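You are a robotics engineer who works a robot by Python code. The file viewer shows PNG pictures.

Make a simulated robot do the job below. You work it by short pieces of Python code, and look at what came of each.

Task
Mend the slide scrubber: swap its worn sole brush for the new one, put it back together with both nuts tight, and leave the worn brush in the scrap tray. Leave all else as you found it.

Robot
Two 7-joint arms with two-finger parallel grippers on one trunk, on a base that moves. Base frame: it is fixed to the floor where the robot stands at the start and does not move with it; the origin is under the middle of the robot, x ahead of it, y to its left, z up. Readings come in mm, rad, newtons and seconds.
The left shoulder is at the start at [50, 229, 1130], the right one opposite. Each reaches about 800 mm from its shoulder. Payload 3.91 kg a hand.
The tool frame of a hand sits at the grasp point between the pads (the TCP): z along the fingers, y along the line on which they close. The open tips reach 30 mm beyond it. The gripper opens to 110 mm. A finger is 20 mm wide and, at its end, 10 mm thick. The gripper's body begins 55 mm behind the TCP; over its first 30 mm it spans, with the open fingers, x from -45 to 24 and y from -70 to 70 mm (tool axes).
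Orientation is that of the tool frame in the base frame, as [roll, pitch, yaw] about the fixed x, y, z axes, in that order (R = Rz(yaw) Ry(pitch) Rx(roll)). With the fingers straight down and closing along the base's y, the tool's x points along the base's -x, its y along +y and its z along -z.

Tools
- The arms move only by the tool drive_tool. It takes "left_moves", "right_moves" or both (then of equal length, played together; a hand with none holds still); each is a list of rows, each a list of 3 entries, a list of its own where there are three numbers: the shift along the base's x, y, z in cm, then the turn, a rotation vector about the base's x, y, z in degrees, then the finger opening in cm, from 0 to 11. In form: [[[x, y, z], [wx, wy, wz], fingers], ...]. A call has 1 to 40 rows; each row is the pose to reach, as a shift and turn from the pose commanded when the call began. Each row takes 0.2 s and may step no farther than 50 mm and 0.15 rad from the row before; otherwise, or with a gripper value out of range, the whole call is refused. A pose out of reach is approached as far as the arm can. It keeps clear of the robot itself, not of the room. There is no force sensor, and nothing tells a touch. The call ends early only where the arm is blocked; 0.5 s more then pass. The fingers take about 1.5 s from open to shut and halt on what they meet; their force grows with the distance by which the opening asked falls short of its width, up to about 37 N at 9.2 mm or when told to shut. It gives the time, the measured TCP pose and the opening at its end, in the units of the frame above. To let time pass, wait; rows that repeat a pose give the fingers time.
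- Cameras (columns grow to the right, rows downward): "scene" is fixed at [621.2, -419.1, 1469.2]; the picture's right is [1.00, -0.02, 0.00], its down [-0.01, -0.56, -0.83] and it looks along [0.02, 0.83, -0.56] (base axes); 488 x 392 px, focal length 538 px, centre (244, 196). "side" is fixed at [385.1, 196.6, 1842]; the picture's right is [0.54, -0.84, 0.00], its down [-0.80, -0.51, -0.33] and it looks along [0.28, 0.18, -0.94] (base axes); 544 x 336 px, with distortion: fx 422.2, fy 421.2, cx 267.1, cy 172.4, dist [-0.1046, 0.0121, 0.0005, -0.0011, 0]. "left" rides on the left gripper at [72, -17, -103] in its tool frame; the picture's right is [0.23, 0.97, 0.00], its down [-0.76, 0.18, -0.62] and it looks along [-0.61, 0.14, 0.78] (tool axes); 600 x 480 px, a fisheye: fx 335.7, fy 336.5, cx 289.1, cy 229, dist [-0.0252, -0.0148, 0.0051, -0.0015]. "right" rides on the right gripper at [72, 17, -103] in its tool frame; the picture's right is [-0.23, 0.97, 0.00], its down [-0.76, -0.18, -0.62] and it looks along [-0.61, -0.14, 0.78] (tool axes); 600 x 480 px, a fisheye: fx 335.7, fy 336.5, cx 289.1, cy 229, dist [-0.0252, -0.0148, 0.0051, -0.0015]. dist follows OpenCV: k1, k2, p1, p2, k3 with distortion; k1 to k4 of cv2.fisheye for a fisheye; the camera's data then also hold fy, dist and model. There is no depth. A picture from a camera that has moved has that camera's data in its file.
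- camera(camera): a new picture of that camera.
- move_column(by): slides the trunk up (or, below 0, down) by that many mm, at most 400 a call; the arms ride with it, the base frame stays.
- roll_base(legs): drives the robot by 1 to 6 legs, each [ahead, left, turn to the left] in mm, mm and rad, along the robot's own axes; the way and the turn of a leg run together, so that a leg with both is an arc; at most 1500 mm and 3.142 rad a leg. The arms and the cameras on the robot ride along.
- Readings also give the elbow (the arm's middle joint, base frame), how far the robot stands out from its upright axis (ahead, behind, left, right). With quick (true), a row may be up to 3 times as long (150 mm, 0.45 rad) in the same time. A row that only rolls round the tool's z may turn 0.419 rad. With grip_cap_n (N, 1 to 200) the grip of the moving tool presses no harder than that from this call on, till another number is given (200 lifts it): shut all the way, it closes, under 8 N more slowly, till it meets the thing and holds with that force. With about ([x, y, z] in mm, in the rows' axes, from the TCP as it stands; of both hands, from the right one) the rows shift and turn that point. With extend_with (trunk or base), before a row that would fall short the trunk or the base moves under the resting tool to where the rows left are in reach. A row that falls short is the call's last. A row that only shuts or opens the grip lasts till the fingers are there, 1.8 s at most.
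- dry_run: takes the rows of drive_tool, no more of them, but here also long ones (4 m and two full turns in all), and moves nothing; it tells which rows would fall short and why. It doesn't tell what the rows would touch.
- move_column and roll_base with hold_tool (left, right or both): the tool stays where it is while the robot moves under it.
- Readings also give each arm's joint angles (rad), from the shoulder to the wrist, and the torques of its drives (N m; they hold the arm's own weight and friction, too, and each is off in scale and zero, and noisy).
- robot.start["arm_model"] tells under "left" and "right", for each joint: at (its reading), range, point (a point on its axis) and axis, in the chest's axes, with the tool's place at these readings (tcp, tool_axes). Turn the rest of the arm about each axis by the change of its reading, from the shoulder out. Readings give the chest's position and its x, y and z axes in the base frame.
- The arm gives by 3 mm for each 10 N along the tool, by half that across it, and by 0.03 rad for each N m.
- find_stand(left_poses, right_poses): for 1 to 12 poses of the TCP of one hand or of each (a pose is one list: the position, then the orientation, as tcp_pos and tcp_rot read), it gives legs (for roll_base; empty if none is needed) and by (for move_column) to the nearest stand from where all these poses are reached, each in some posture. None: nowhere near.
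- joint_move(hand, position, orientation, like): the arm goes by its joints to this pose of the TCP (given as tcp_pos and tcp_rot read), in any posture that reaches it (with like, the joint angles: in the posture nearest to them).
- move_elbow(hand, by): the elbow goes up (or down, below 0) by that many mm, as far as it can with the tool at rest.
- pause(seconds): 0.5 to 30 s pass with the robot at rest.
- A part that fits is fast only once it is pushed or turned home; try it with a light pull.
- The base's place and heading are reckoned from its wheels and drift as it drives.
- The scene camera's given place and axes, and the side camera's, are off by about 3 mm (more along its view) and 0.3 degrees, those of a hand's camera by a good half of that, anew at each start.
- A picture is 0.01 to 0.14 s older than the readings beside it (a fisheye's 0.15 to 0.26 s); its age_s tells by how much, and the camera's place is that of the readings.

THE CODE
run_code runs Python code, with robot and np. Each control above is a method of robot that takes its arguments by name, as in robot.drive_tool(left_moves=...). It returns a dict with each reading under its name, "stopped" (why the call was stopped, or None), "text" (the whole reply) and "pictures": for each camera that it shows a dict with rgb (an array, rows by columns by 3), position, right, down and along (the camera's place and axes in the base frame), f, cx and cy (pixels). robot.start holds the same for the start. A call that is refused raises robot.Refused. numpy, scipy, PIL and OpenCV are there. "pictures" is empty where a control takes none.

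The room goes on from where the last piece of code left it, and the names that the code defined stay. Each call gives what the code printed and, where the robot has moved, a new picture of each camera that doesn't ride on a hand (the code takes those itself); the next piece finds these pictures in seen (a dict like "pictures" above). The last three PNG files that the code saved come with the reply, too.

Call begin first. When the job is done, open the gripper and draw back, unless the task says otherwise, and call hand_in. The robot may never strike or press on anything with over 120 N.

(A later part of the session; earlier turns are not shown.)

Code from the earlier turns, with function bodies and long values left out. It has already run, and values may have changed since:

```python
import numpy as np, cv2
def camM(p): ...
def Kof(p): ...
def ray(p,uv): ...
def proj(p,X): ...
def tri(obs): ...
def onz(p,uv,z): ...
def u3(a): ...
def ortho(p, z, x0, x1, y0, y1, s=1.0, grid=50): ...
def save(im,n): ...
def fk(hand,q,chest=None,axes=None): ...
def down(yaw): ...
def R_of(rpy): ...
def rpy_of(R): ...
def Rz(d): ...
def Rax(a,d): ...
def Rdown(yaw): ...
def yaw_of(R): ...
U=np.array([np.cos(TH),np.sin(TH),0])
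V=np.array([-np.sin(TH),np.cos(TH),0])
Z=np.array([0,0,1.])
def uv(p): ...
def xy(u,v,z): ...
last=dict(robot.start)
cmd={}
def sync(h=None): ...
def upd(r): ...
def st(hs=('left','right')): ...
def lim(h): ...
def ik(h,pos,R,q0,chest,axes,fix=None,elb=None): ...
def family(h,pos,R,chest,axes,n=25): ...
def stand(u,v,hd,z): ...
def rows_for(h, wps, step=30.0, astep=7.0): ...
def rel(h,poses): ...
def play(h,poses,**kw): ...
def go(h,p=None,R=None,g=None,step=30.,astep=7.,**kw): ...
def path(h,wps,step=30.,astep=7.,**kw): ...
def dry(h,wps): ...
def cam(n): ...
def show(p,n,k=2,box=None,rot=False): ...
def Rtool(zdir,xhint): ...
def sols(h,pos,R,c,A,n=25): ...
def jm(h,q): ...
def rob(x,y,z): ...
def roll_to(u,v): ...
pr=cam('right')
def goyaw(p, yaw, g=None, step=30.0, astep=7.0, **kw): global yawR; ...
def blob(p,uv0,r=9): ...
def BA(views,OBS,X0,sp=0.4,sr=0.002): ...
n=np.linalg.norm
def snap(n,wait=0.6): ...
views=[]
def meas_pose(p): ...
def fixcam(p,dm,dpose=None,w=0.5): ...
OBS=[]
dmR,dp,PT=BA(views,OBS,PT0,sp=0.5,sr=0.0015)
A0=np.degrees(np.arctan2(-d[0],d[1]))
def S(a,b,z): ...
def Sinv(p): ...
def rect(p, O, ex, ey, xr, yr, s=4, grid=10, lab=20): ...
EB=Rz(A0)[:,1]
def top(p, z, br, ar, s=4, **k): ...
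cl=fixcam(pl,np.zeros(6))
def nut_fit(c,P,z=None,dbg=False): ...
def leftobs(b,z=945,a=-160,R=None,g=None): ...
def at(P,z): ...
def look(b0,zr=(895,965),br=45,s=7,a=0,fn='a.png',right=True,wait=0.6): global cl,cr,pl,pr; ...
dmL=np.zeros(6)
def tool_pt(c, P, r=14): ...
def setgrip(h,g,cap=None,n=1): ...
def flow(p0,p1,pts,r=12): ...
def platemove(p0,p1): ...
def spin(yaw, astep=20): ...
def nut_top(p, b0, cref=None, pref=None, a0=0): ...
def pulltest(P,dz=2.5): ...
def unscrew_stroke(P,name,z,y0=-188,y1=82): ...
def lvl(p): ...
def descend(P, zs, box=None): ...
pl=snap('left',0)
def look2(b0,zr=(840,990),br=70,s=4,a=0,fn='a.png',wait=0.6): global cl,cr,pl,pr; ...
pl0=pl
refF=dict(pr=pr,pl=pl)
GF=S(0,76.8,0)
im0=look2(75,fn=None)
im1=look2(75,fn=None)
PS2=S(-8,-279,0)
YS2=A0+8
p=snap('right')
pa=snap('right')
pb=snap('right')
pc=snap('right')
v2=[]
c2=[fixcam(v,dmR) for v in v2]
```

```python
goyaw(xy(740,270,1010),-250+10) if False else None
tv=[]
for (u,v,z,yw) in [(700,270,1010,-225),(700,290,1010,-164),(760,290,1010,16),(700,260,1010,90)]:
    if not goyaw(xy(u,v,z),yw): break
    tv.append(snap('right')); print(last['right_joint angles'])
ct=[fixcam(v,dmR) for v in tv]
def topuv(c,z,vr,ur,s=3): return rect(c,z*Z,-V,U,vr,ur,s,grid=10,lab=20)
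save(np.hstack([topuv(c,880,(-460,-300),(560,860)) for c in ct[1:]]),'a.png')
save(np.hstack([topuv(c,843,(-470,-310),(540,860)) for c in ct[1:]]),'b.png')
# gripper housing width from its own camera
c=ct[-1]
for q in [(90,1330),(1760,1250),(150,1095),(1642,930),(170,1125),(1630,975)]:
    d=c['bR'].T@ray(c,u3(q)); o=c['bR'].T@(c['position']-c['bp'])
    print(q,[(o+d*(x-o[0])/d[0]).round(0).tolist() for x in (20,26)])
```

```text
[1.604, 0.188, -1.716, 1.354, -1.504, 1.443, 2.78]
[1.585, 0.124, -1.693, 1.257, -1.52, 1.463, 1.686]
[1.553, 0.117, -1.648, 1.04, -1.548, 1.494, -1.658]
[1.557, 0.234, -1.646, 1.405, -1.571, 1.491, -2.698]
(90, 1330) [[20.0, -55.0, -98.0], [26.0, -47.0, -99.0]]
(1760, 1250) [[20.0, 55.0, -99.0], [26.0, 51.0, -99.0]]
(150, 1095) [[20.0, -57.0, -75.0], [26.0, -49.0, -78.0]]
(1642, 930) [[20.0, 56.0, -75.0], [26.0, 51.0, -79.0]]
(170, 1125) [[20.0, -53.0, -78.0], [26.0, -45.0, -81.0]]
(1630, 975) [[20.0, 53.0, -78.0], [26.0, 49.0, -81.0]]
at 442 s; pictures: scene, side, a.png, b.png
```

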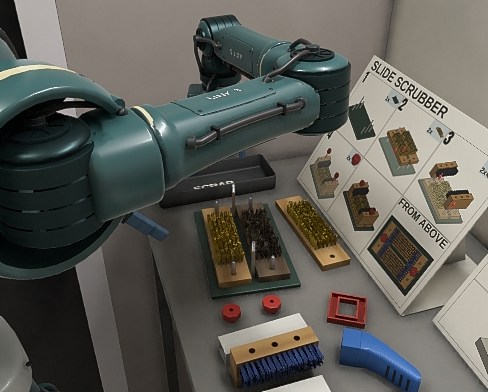

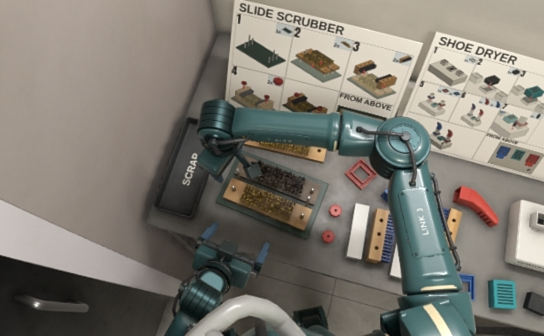

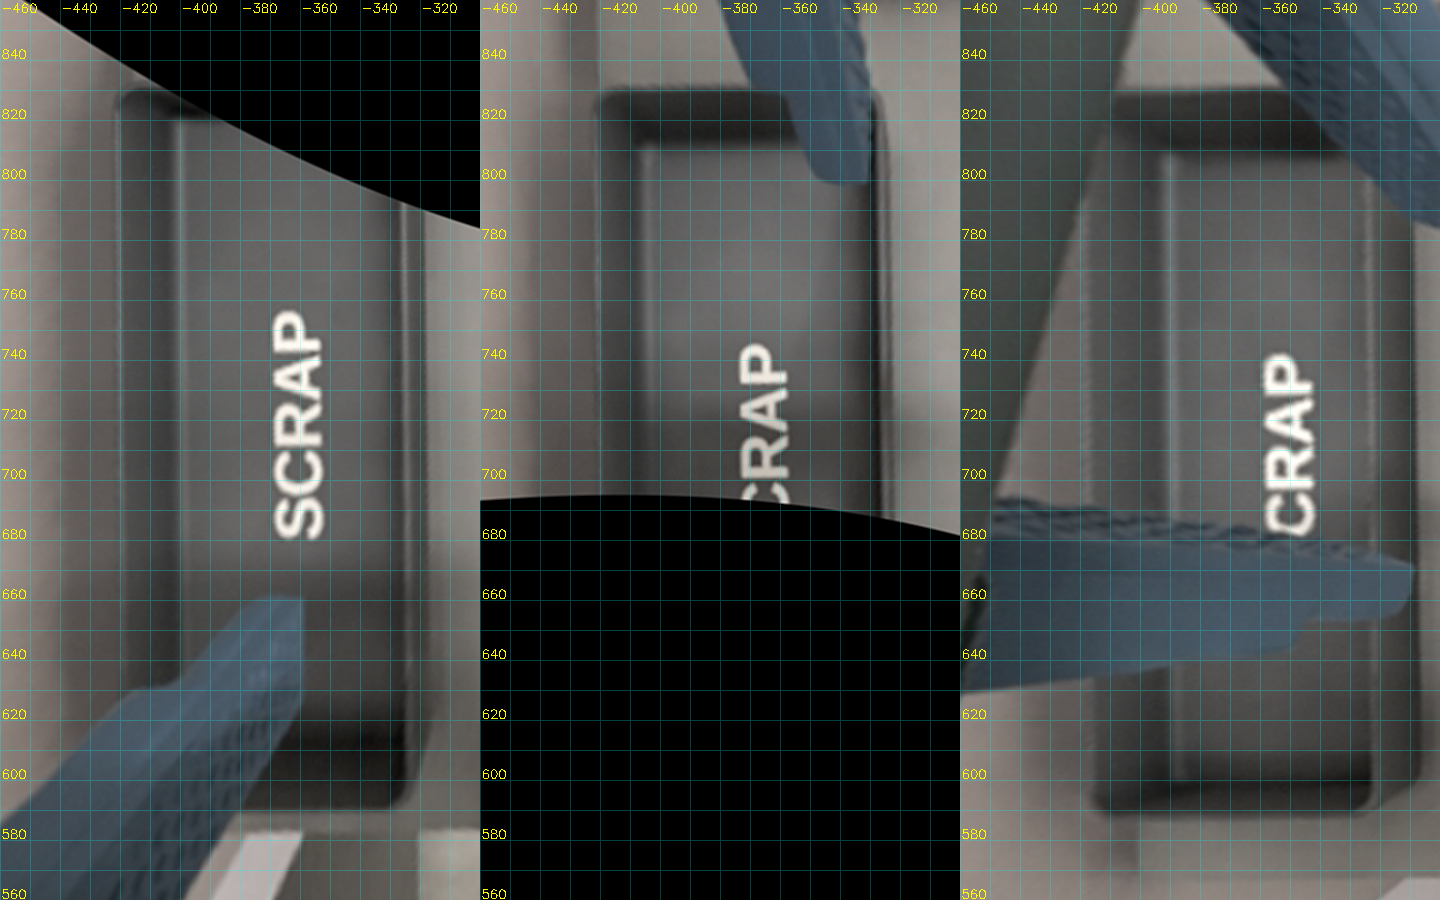

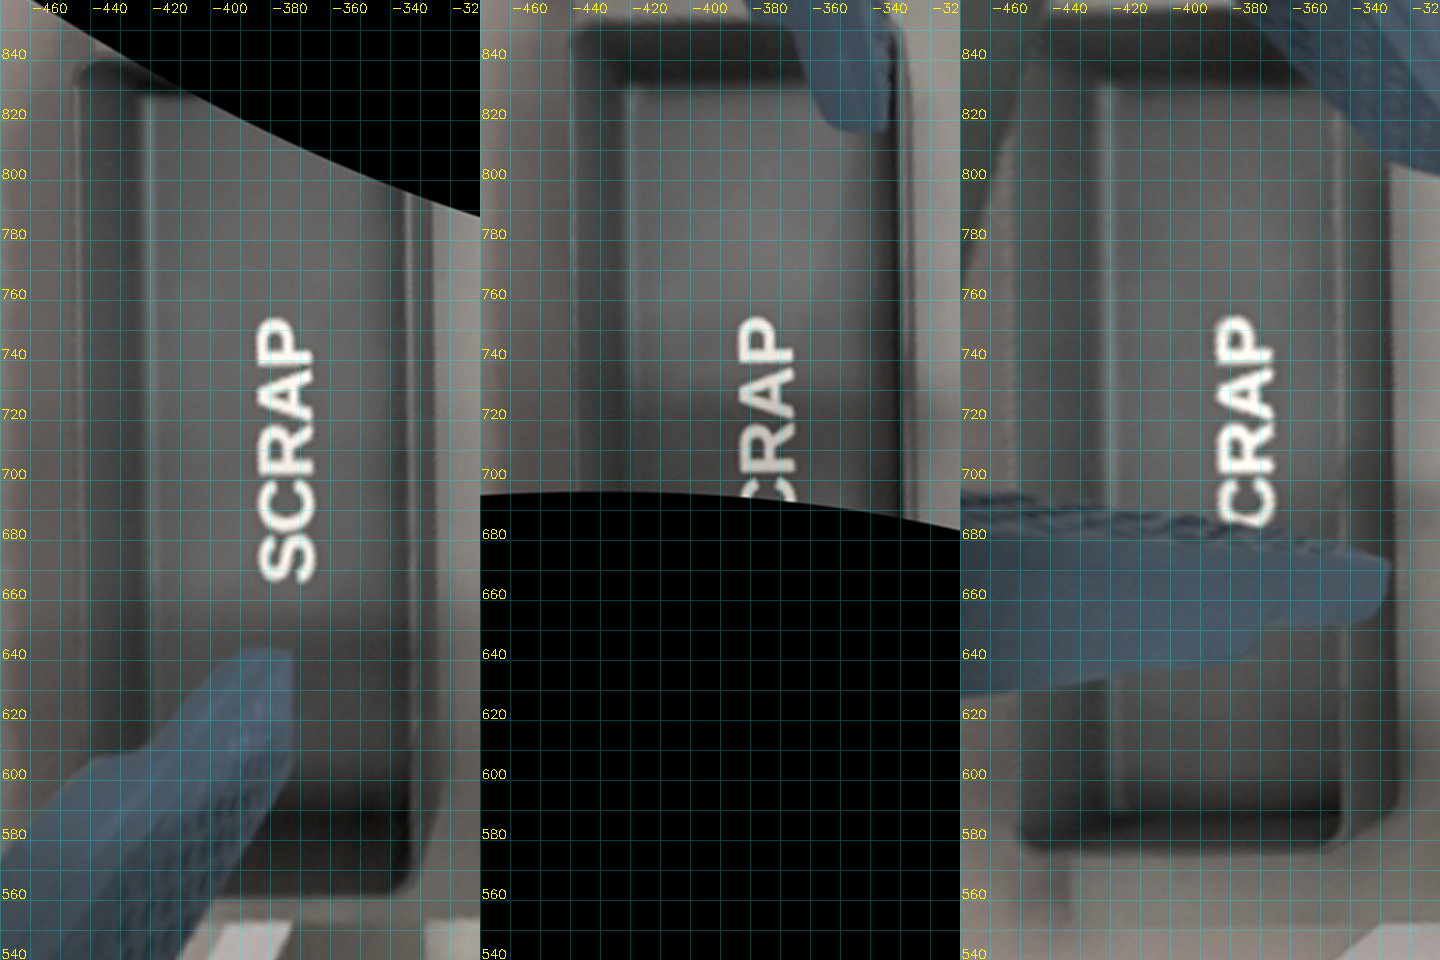

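```python
GW=S(33.1,0,0); YW=A0-90
goyaw(at(GW,1010),YW,g=5.5)
leftobs(-5); upd(robot.move_elbow(hand='left',by=-15)); print(uv(last['left_elbow']))
goyaw(at(GW,930),YW,step=20); goyaw(at(GW,900),YW,step=6)
def look3(fn='a.png',wait=0.6,a=33):
    global pl,cl,pr,cr
    pl=snap('left',wait); cl=fixcam(pl,dmL)
    im=rect(cl,S(a,0,0),-EB,Z,(-120,120),(850,970),3.2,grid=10,lab=20)
    pr=snap('right',0); cr=fixcam(pr,dmR); h=im.shape[0]
    w=pr['rgb'][:290,110:490][::-1,::-1]; w=cv2.resize(w,(w.shape[1]*h//290,h),interpolation=cv2.INTER_CUBIC)
    im=np.hstack([im,w])
    if fn: save(im,fn)
    return im
im0=look3(None); pl0=pl; print(lvl(pr)-cmd['right'][0])
setgrip('right',3.0,cap=8,n=3); st('right')
im1=look3(None); platemove(pl0,pl)
save(np.vstack([im0,im1]),'a.png')
```

```text
left elbow [174.1 281.8 925.5] [-0.016, 0.227, -0.852, 2.358, -0.051, -1.408, 0.253]
[174.1 281.8 925.5]
[ 0.1 -0.5 -0.8]
right pos [668.7 352.8 898.9] err [-1.  -1.5 -1.1] rerr [0.06, -0.02, -0.1] yaw -79.9 open 45.8 
   q [1.395, 0.531, -1.777, 1.592, -1.737, 1.281, 0.192] elb uv [ 745.5 -134.  1179.7] 
   tq [18.74, -0.03, 4.99, 1.0, 0.12, 0.04, 0.03]
t 452.9 base [264.1, 88.3, 0.836] chest z 1231.9 out [554.0, 295.0, 357.0, 436.0]
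plate px shifts [[0.5, 0.3], [-0.5, -0.1], [-0.0, -0.0], [0.1, 0.0], [-0.1, -0.2]]
at 454 s; pictures: scene, side, a.png
```

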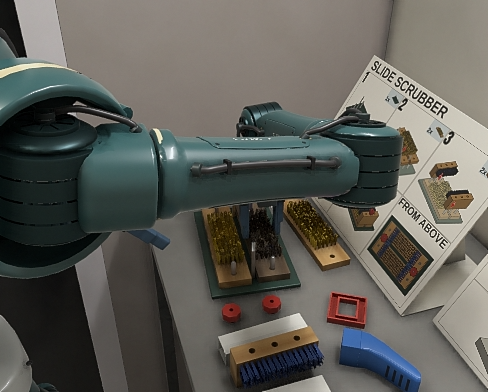

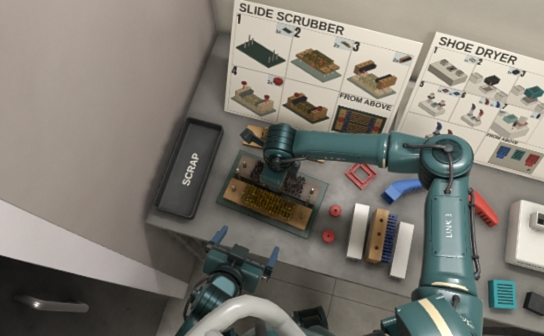

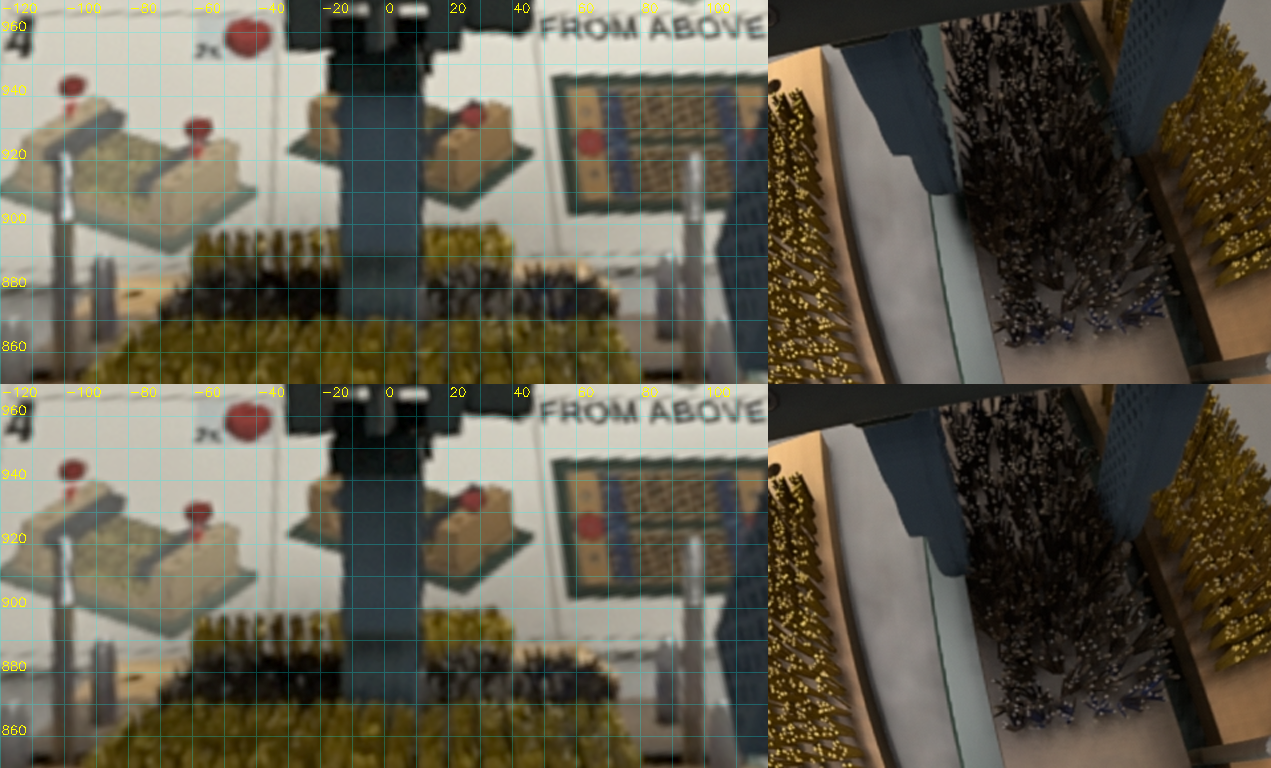

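```python
setgrip('right',0,cap=30,n=3)
im0=look3(None); refW=dict(seat=(pr,pl))
goyaw(at(GW,912),YW,step=3); im1=look3(None); print(lvl(pr)-cmd['right'][0],last['right_opening']); platemove(pl0,pl)
goyaw(at(GW,942),YW,step=5); im2=look3(None); refW['942']=(pr,pl); print(lvl(pr)-cmd['right'][0]); platemove(pl0,pl)
save(np.vstack([im0,im1,im2]),'a.png')
```

```text
[-1.8  0.2  0.1] 45.4
plate px shifts [[0.7, 0.3], [-0.8, -0.2], [-0.0, -0.0], [0.1, 0.1], [-0.1, -0.3]]
[-0.6 -0.5 -0.1]
plate px shifts [[0.6, 0.4], [-1.3, -0.3], [-0.5, 27.3], [0.0, 0.0], [-0.1, -0.1]]
at 459 s; pictures: scene, side, a.png
```

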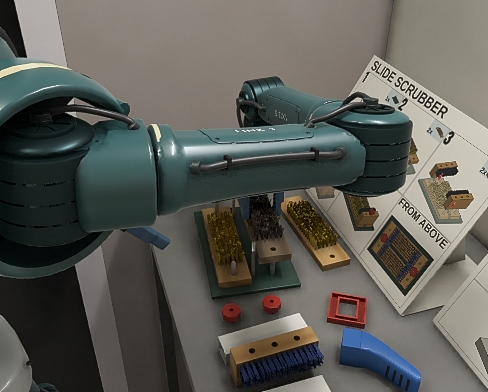

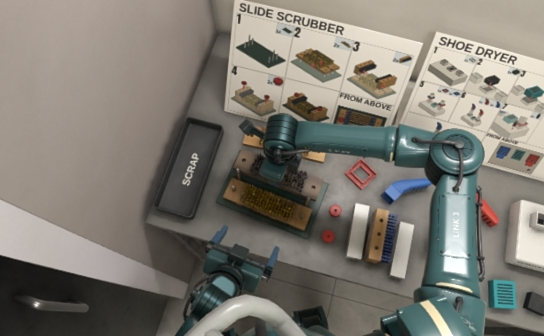

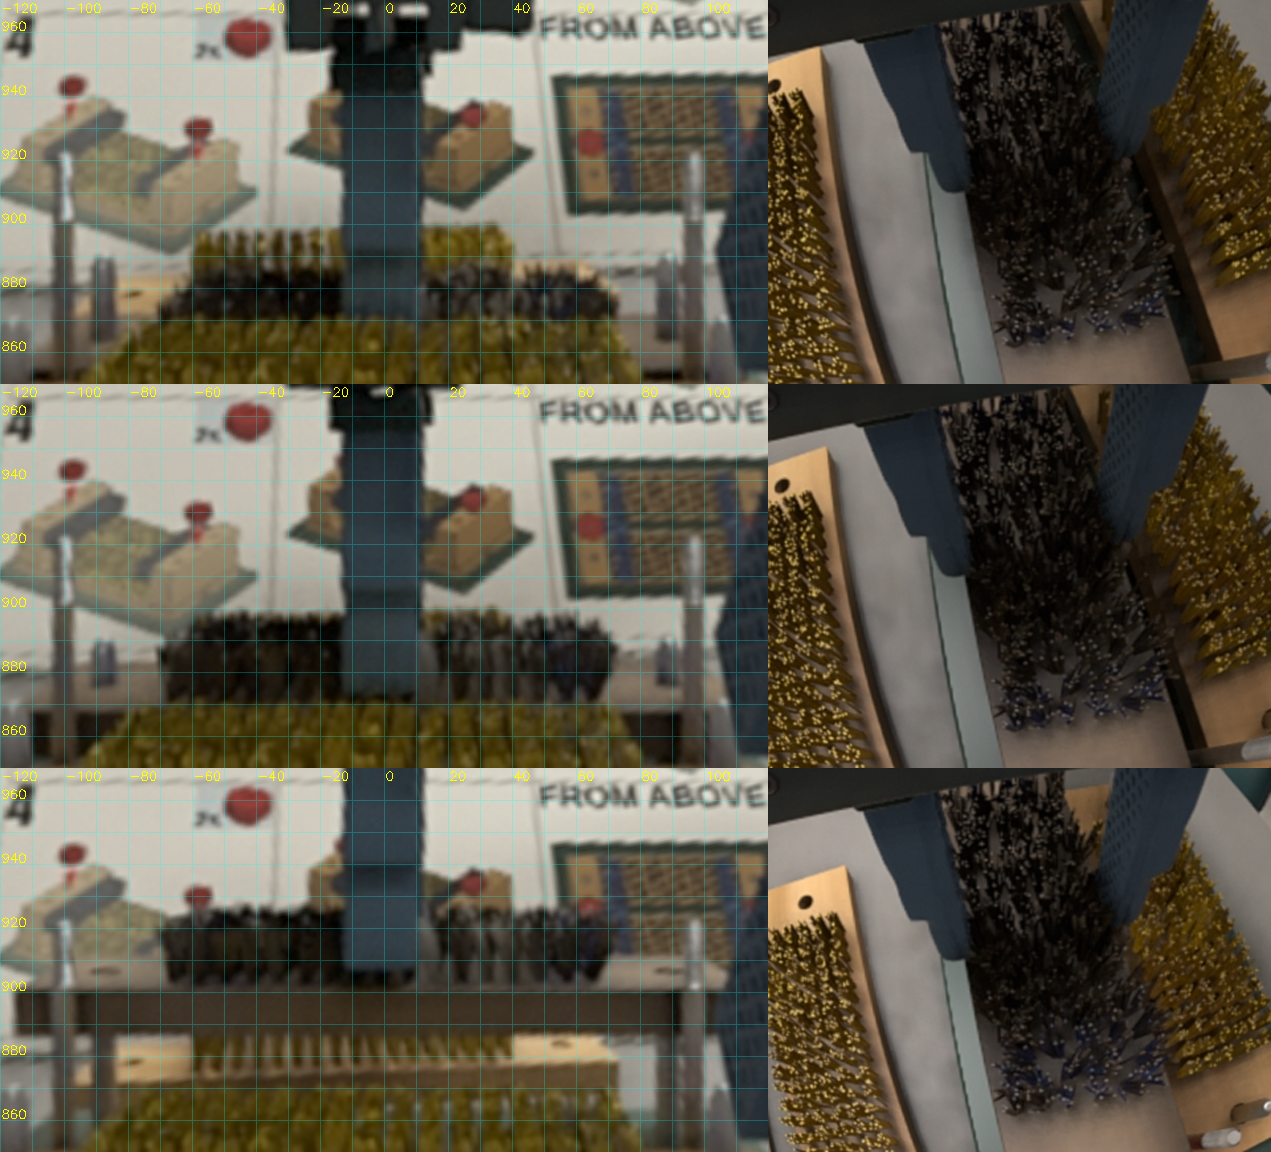

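```python
goyaw(at(GW,1003),YW,step=15); goyaw(xy(725,190,1005),16.8,astep=6)
RT=Rax(U,5)@Rdown(16.8)
t=dry('right',[(xy(710,300,990),RT,None),(xy(710,366,960),RT,None),(xy(710,366,894),RT,None)])
cN,AN=np.array(last['chest position']),np.array(last['chest axes'])
q,e=ik('right',xy(710,366,895),RT,np.array(last['right_joint angles']),cN,AN); print(q.round(2).tolist(),e,uv(fk('right',q,cN,AN)[0]))
```

```text
every row is in reach
[1.33, -0.19, -1.69, 0.65, -1.65, 1.25, -1.74] 0.00533279358484301 [[ 407.4 -101.4 1230.9]
 [ 441.6 -156.  1230.9]
 [ 507.5  -94.3 1208.6]
 [ 647.3   64.2 1155.5]
 [ 680.7  153.1 1131.4]
 [ 710.   349.4 1084.3]
 [ 710.   354.2 1029.5]
 [ 710.   366.   895. ]]
at 464 s; pictures: scene, side
```

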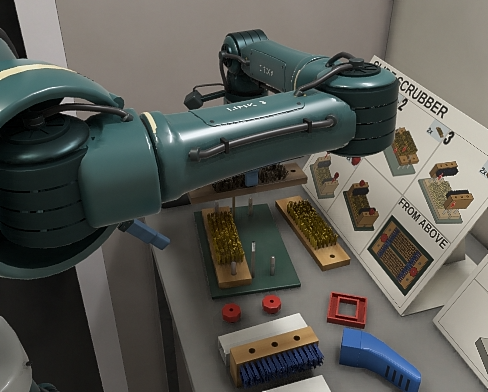

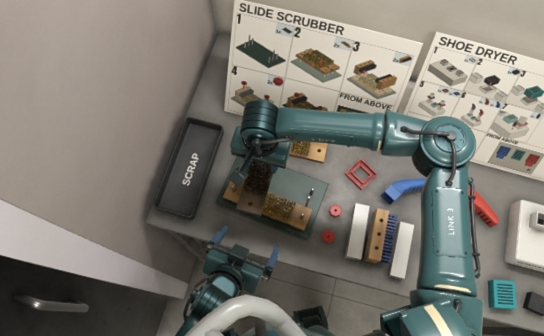

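```python
path('right',[(xy(710,320,1003),RT,None),(xy(710,356,975),RT,None)],step=20)
go('right',xy(710,364,945),step=8)
pr=snap('right'); pl=snap('left',0); st('right')
show(pr,'r.png',2,box=(0,0,600,480),rot=True); show(pl,'l.png',3,box=(330,60,600,330),rot=True)
```

```text
right pos [581.1 545.9 944.6] err [-1.1  0.3 -0.4] rerr [0.04, -0.27, -0.15] yaw 16.6 open 45.4 
   q [1.426, -0.138, -1.679, 0.777, -1.609, 1.321, -1.67] elb uv [ 663.5   56.1 1182.2] 
   tq [22.98, -0.97, 3.47, 0.16, 0.16, -0.11, 0.02]
t 468.3 base [264.1, 88.3, 0.836] chest z 1230.9 out [601.0, 295.0, 357.0, 295.0]
at 468 s; pictures: scene, side, r.png, l.png
```

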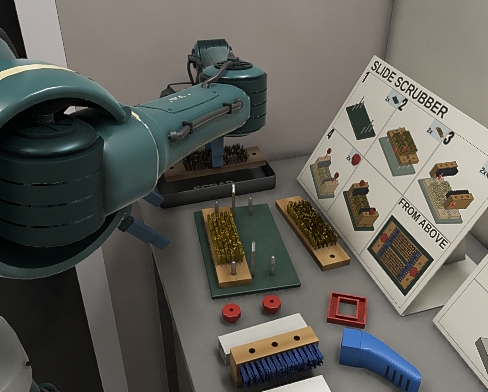

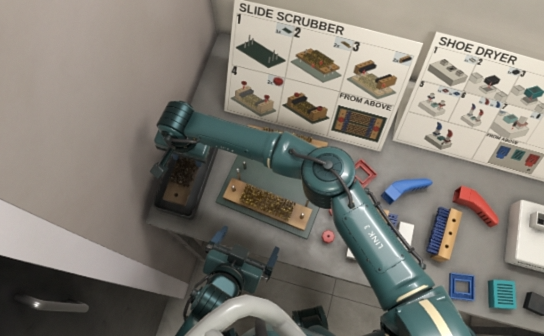

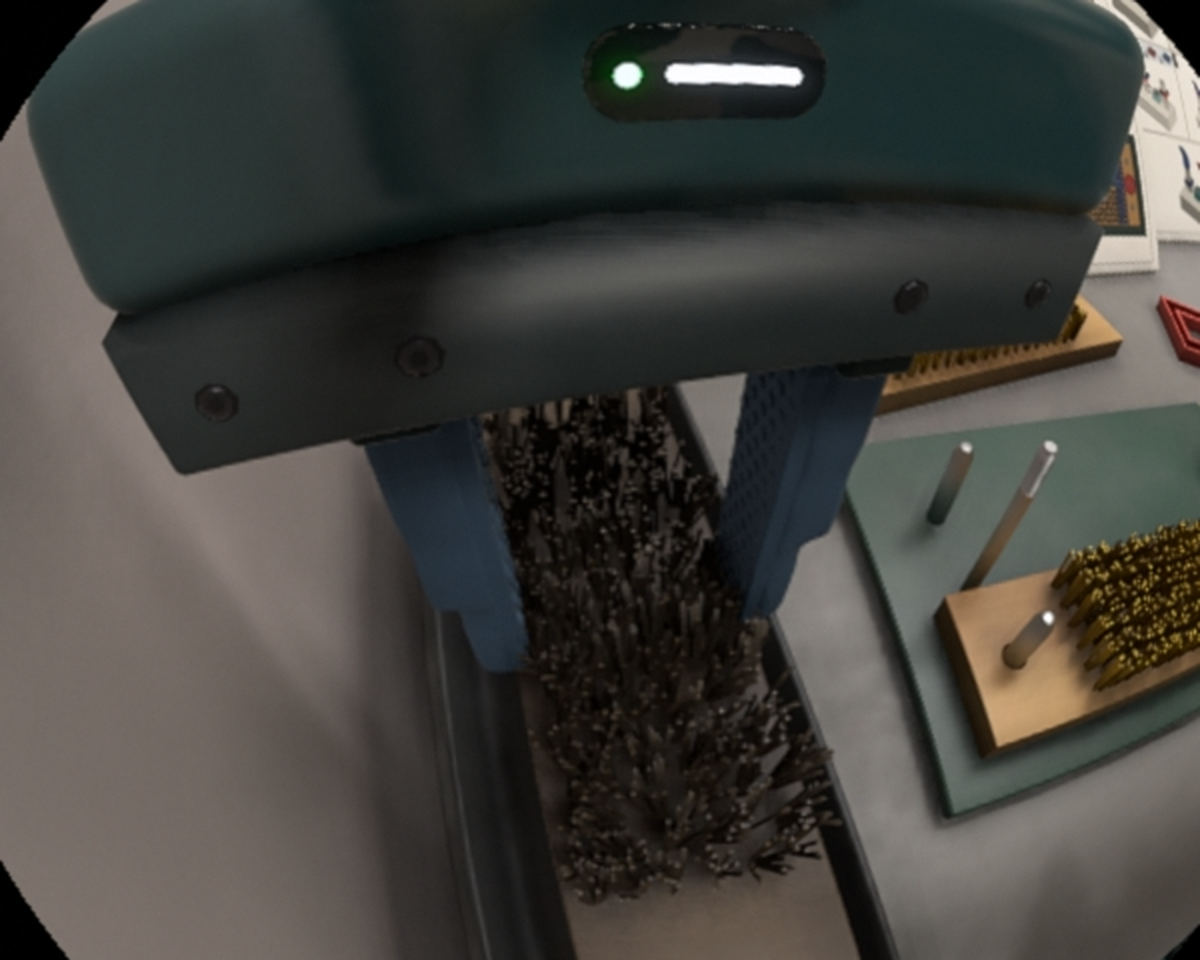

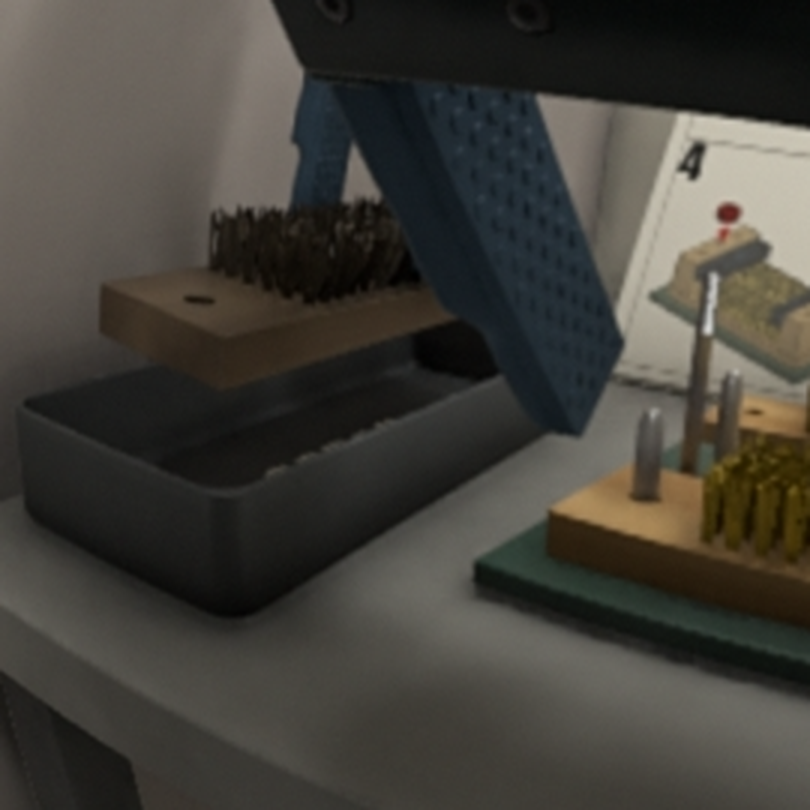

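```python
go('right',xy(710,365,905),step=8)
for z in (901,898,896,894.5):
    go('right',xy(710,365,z),step=3); p=snap('right',0.5); d=lvl(p)-cmd['right'][0]; print(z,d,last['right_joint torques'][:4])
    if d[2]>2.0: break
pl=snap('left',0); show(p,'r.png',2,box=(0,0,600,300),rot=True); show(pl,'l.png',2,box=(330,60,600,330),rot=True)
```

```text
901 [-1.5 -0.  -0.3] [22.28, -1.73, 2.92, 0.07]
898 [-0.5 -1.1  0.8] [22.31, -2.21, 2.81, 0.21]
896 [-1.8 -0.1 -0.8] [21.48, -1.8, 2.53, 0.57]
894.5 [-2.  -0.2  0.6] [20.07, -1.79, 1.84, 0.52]
at 474 s; pictures: scene, side, r.png, l.png
```

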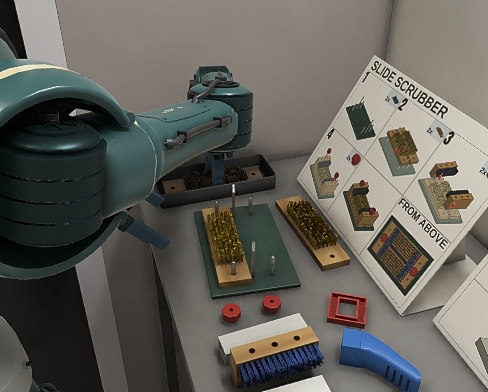

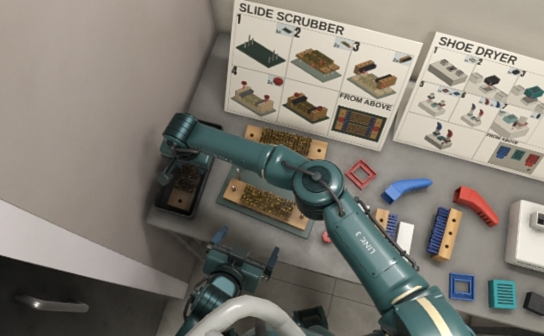

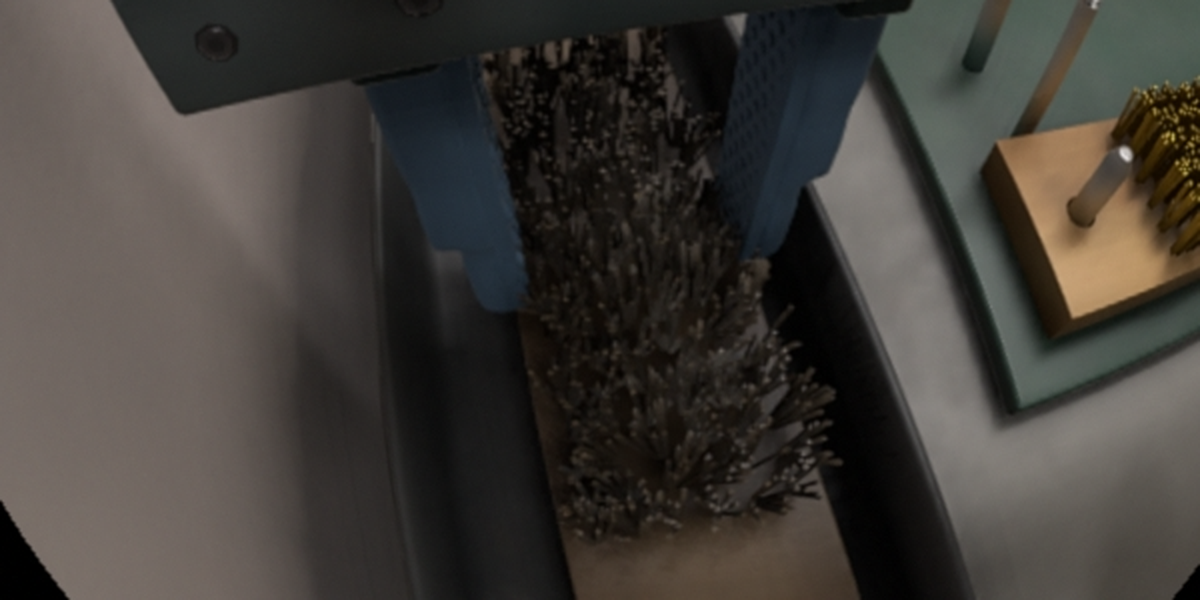

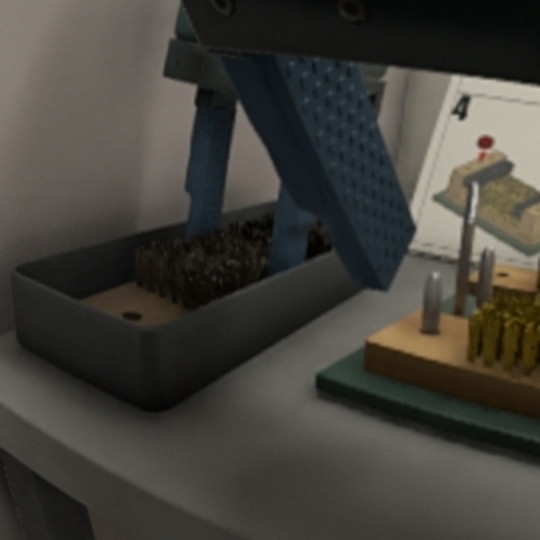

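```python
setgrip('right',5.7)
path('right',[(xy(710,362,930),RT,None),(xy(710,352,975),RT,None)],step=10)
pr=snap('right'); show(pr,'r.png',2,box=(0,0,600,300),rot=True)
path('right',[(xy(715,290,1005),Rdown(16.8),None)]); yawR=16.8
setgrip('right',9.0)
v3=[]
for (a,b,z,yw) in [(60,0,990,A0),(140,10,990,A0+7),(110,-60,990,A0-90),(120,60,990,A0-90),(85,10,990,A0-180),(20,0,990,A0-180)]:
    goyaw(S(a,b,z),yw); v3.append(snap('right'))
goyaw(S(100,0,1000),A0-90)
save(np.vstack([np.hstack([v['rgb'][:300][::-1,::-1] for v in v3[i:i+2]]) for i in (0,2,4)]),'a.png')
```

```text
at 497 s; pictures: scene, side, r.png, a.png
```

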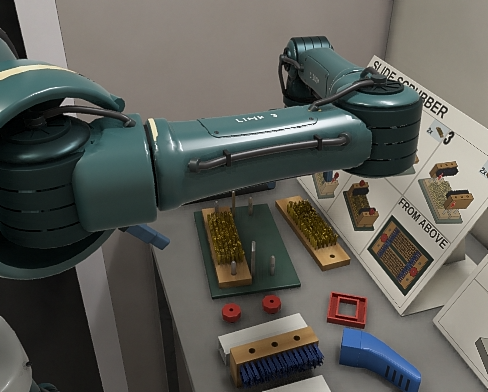

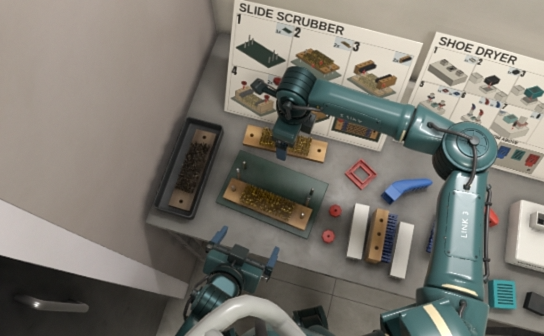

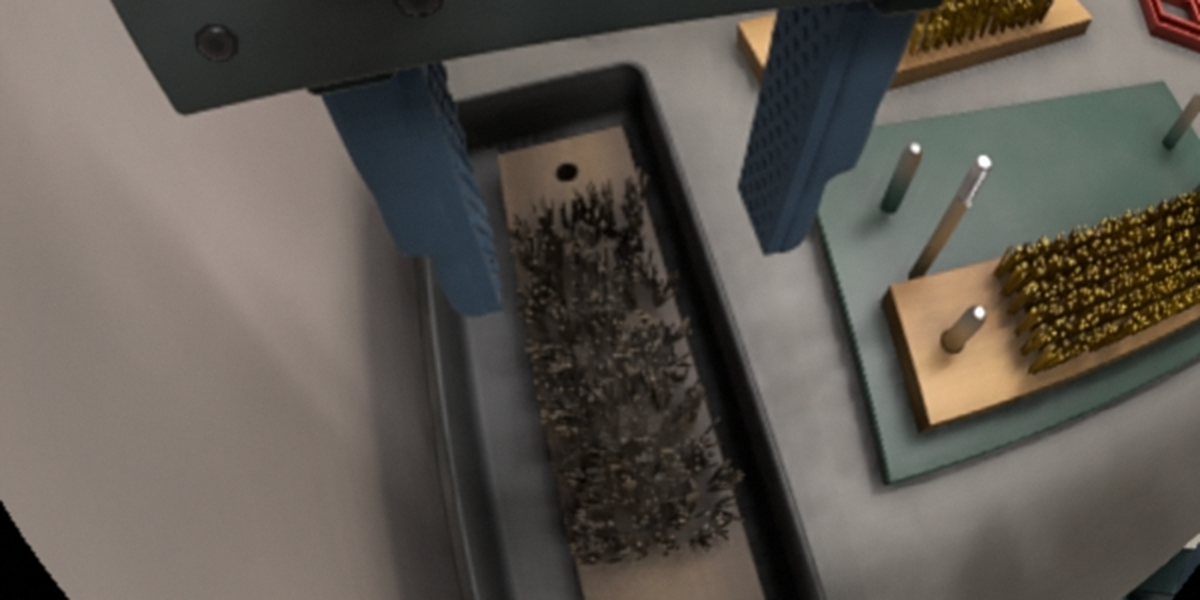

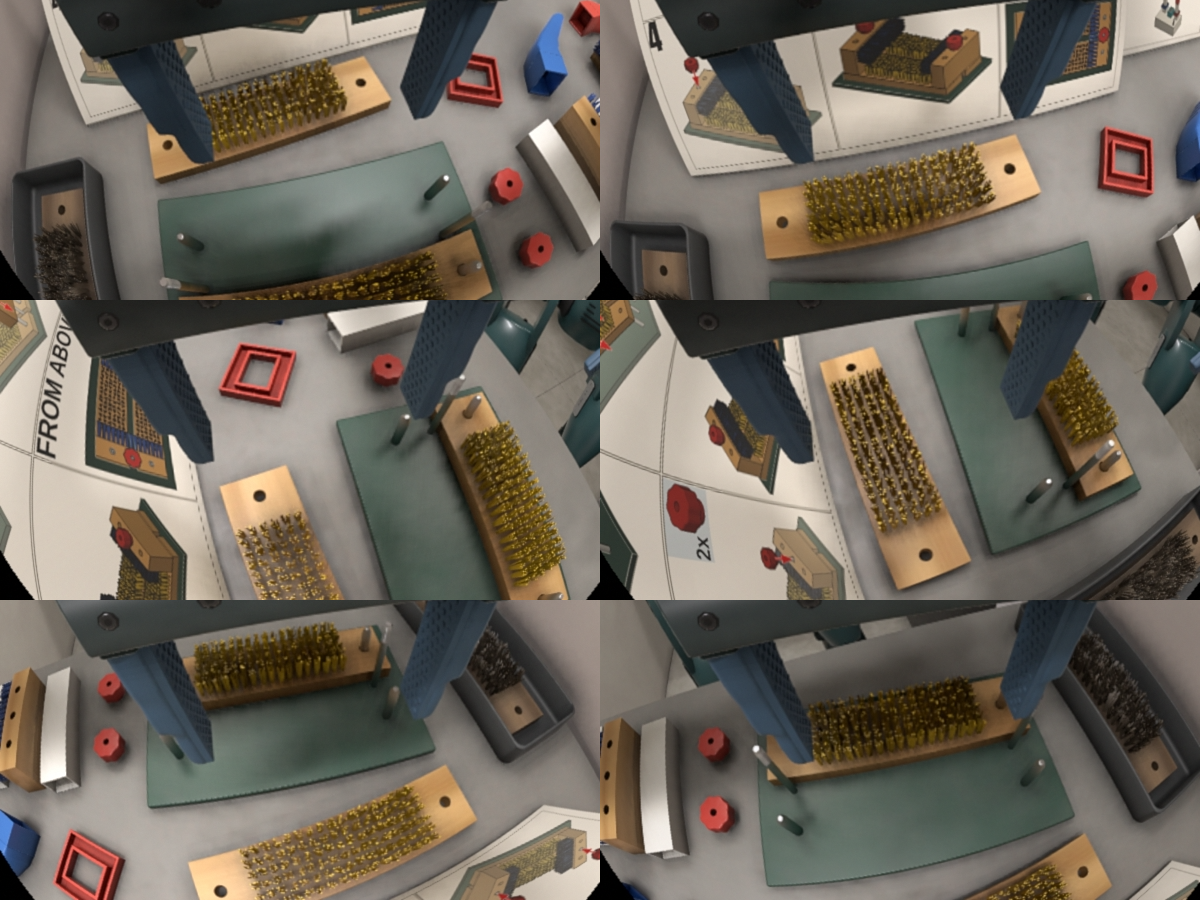

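```python
def tipblob(p,uv0,r=5):
    k=6; u0,v0=int(round(uv0[0])),int(round(uv0[1]))
    g=cv2.copyMakeBorder(p['rgb'],20,20,20,20,cv2.BORDER_REPLICATE).astype(np.float32).min(2)
    w=cv2.resize(g[v0-r+20:v0+r+21,u0-r+20:u0+r+21],None,fx=k,fy=k,interpolation=cv2.INTER_CUBIC)
    m=np.clip(w-(w.max()*0.75+np.median(w)*0.25),0,None); yy,xx=np.mgrid[:w.shape[0],:w.shape[1]]; c=(w.shape[0]-1)/2
    return np.array([u0+((m*xx).sum()/m.sum()-c)/k,v0+((m*yy).sum()/m.sum()-c)/k]),w.max()
clicks={0:dict(newFar=(167,145),newNear=(361,83),n1=(509,184),n2=(538,250),pinNB=(446,179),pinFB=(180,236)),
1:dict(newFar=(782,222),newNear=(1009,169),n1=(1144,287)),
2:dict(newNear=(260,496),n1=(386,369),pinNB=(406,416),studN=(463,378),pinNF=(480,396)),
3:dict(newNear=(851,368),newFar=(926,555),pinFB=(1049,480),studF=(1112,443)),
4:dict(newNear=(220,891),newFar=(445,802),n1=(105,744),n2=(109,686)),
5:dict(newFar=(1083,872),n1=(714,814),n2=(711,743),pinNB=(780,817),studN=(756,748),pinFB=(1042,762))}
OB=[]
for i,d in clicks.items():
    for k,(X,Y) in d.items():
        u0=np.array([599-(X-600*(i%2)),299-(Y-300*(i//2))],float)
        if k.startswith(('pin','stud')): b,dia=tipblob(v3[i],u0)
        else: b,dia=blob(v3[i],u0,r=10 if k.startswith('new') else 7)
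        OB.append((i,k,b))
        if np.linalg.norm(b-u0)>1.5: print('moved',i,k,b-u0,dia)
# add tips from the earlier views
for j,c in enumerate(c2):
    for k,P in dict(pinNB=S(32.8,-87.5,890),pinFB=S(32.8,87.5,890),pinNF=S(-32.8,-87.5,890),studN=S(0,-87.5,928.5),studF=S(0,87.5,928.5)).items():
        q=proj(c,P)
        if 8<q[1]<200 and 8<q[0]<590:
            b,mx=tipblob(c,q)
            if mx>200 and np.linalg.norm(b-q)<3.5: OB.append((6+j,k,b))
allv=views+v3+v2
OB2=OBS+[(i+len(views),k,b) for i,k,b in OB]
cnt={}
for _,k,_ in OB2: cnt[k]=cnt.get(k,0)+1
OB2=[o for o in OB2 if cnt[o[1]]>1]; print(cnt)
X0=dict(PT)
for k in cnt:
    if k not in X0 and cnt[k]>1: X0[k]=tri([(fixcam(allv[i],dmR),b) for i,kk,b in OB2 if kk==k])[0]
dm2,dp2,PT2=BA(allv,OB2,X0,sp=0.5,sr=0.0015)
print(dm2[:3].round(2).tolist(),np.degrees(dm2[3:]).round(2).tolist())
for k,v in PT2.items(): print(k,v,Sinv(v))
d=PT2['newFar']-PT2['newNear']; print('new angle',np.degrees(np.arctan2(-d[0],d[1])),n(d))
d=PT2['pinFB']-PT2['pinNB']; print('pin angle',np.degrees(np.arctan2(-d[0],d[1])),n(d))
```

```text
moved 0 n2 [-2.4  1.5] 7.673807981960539
moved 0 pinNB [0.2 1.6] 265.30286
moved 0 pinFB [-1.8 -0.3] 202.27646
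moved 2 studN [1.2 1.3] 226.57076
moved 2 pinNF [ 2.  -0.9] 245.24396
moved 4 n1 [-0.5  2.8] 7.557707369793082
moved 4 n2 [0.3 2.3] 7.529576847728316
moved 5 n1 [1.1 2.1] 7.440983558200744
moved 5 n2 [0.7 2.3] 7.199406906145852
moved 5 pinFB [ 2.3 -0.9] 175.06635
{'hFarF': 2, 'nutFar': 4, 'hFarB': 6, 'newFar': 8, 'hNearF': 5, 'nutNear': 5, 'hNearB': 6, 'newNear': 10, 'n1': 5, 'n2': 3, 'pinNB': 6, 'pinFB': 3, 'studN': 3, 'pinNF': 3, 'studF': 1}
rms px 0.30485020204954266
sd mount [0.45, 0.42, 2.0] sd pt [0.87, 1.0, 2.68]
[0.15, 1.22, 0.06] [0.16, -0.04, -0.16]
hFarB [653.7 440.8 914.9] [ 32.7  88.  914.9]
hFarF [588.9 428.9 915.1] [-33.3  87.7 915.1]
hNearB [685.3 267.7 915.1] [ 33.1 -88.  915.1]
hNearF [620.4 256.  915.9] [-32.9 -88.  915.9]
n1 [680.3 195.7 859.7] [  15.5 -157.9  859.7]
n2 [616.6 178.7 859.9] [ -50.3 -163.4  859.9]
newFar [736.4 474.9 855. ] [120.1 106.9 855. ]
newNear [793.7 308.4 855. ] [147.  -67.1 855. ]
nutFar [621.3 435.  933.9] [ -0.2  88.  933.9]
nutNear [652.9 261.8 934.1] [  0.2 -88.1 934.1]
pinFB [653.9 440.1 890.2] [ 32.7  87.2 890.2]
pinNB [685.4 267.9 891.6] [ 33.2 -87.8 891.6]
pinNF [622.2 257.2 894.1] [-30.9 -87.2 894.1]
studN [654.1 263.  930.1] [  1.6 -87.1 930.1]
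new angle 18.990981209071705 176.07582128505345
pin angle 10.374859868392068 175.0534638675445
at 497 s; pictures: none, as the robot has not moved
```

```python
GB=np.array([764.8,391.5,0]); YB=18.9-90
goyaw(at(GB,1000),YB,g=5.8); goyaw(at(GB,920),YB,step=20); goyaw(at(GB,890),YB,step=6)
pa=snap('right'); print(lvl(pa)-cmd['right'][0]); sa=snap('side',0)
setgrip('right',0,cap=30,n=3); pb=snap('right'); st('right')
save(np.hstack([cv2.resize(q['rgb'][:290,110:490][::-1,::-1],None,fx=1.7,fy=1.7,interpolation=cv2.INTER_CUBIC) for q in (pa,pb)]),'a.png')
```

```text
[-1.2 -0.6 -0.5]
right pos [763.6 390.4 890.3] err [-1.2 -1.1  0.3] rerr [-0.04, -0.05, -0.04] yaw -71.1 open 45.3 
   q [1.379, 0.436, -1.747, 1.136, -1.625, 1.265, -0.339] elb uv [ 742.  -101.9 1172.3] 
   tq [21.72, -0.13, 4.17, -0.29, 0.15, 0.08, -0.09]
t 503.3 base [264.1, 88.3, 0.836] chest z 1230.7 out [637.0, 295.0, 357.0, 410.0]
at 503 s; pictures: scene, side, a.png
```

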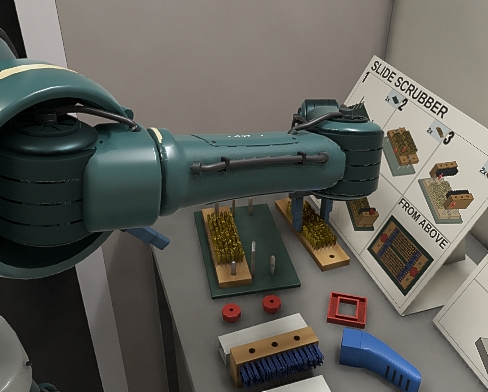

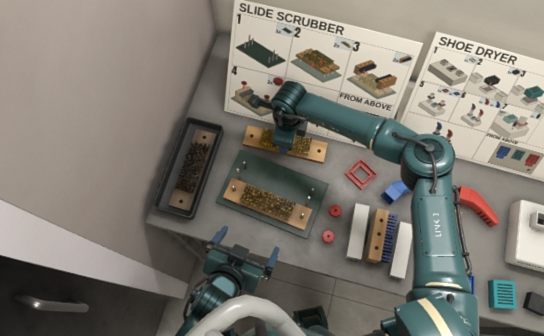

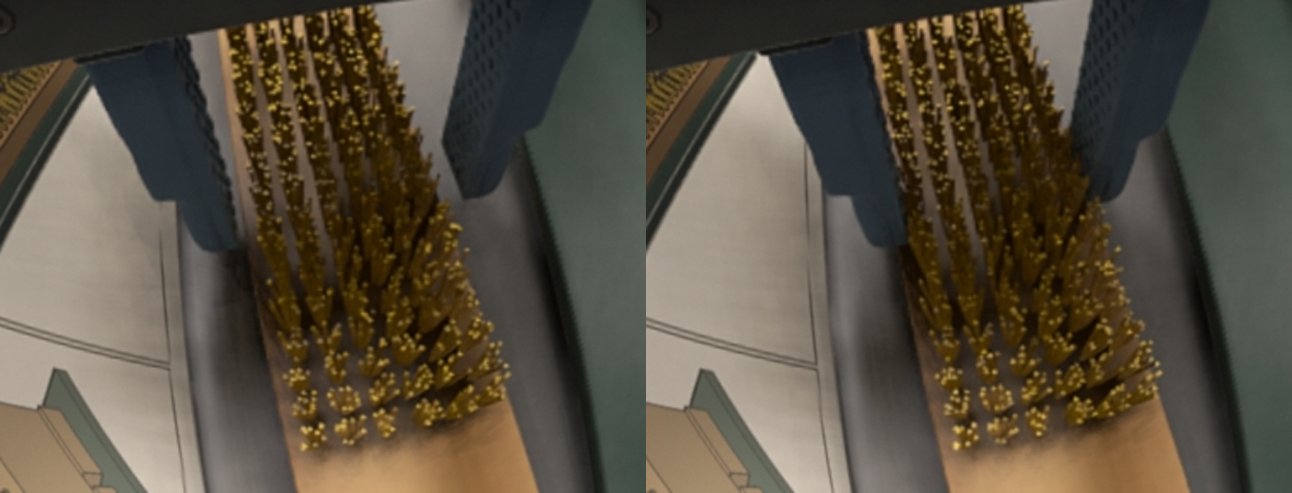

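```python
goyaw(at(GB,905),YB,step=5); goyaw(at(GB,990),YB,step=20)
GW2=S(33.0,0,0)
goyaw(at(GW2,990),YW,step=20); goyaw(at(GW2,942),YW,step=10)
im1=look3(None); print(lvl(pr)-cmd['right'][0]); sn=snap('scene',0)
def ends(p,a=33,zr=(865,925)):
    c=fixcam(p,dmL)
    return np.hstack([rect(c,S(a,0,0),-EB,Z,(-125,-65),zr,8,grid=5,lab=10),rect(c,S(a,0,0),-EB,Z,(65,125),zr,8,grid=5,lab=10)])
save(np.vstack([ends(refW['942'][1]),ends(pl)]),'a.png')
def toolrect(p,zt,xr,yr,s=6):
    c=fixcam(p,dmR); R=c['bR']; return rect(c,c['bp']+R[:,2]*zt,-R[:,1],-R[:,0],yr,xr,s,grid=5,lab=10)
save(np.hstack([toolrect(refW['942'][0],34,(-80,0),(-50,50)),toolrect(pr,34,(-80,0),(-50,50))]),'b.png')
show(sn,'c.png',7,box=(200,180,310,300))
```

```text
[-0.9  1.7  0.4]
at 509 s; pictures: scene, side, a.png, b.png, c.png
```

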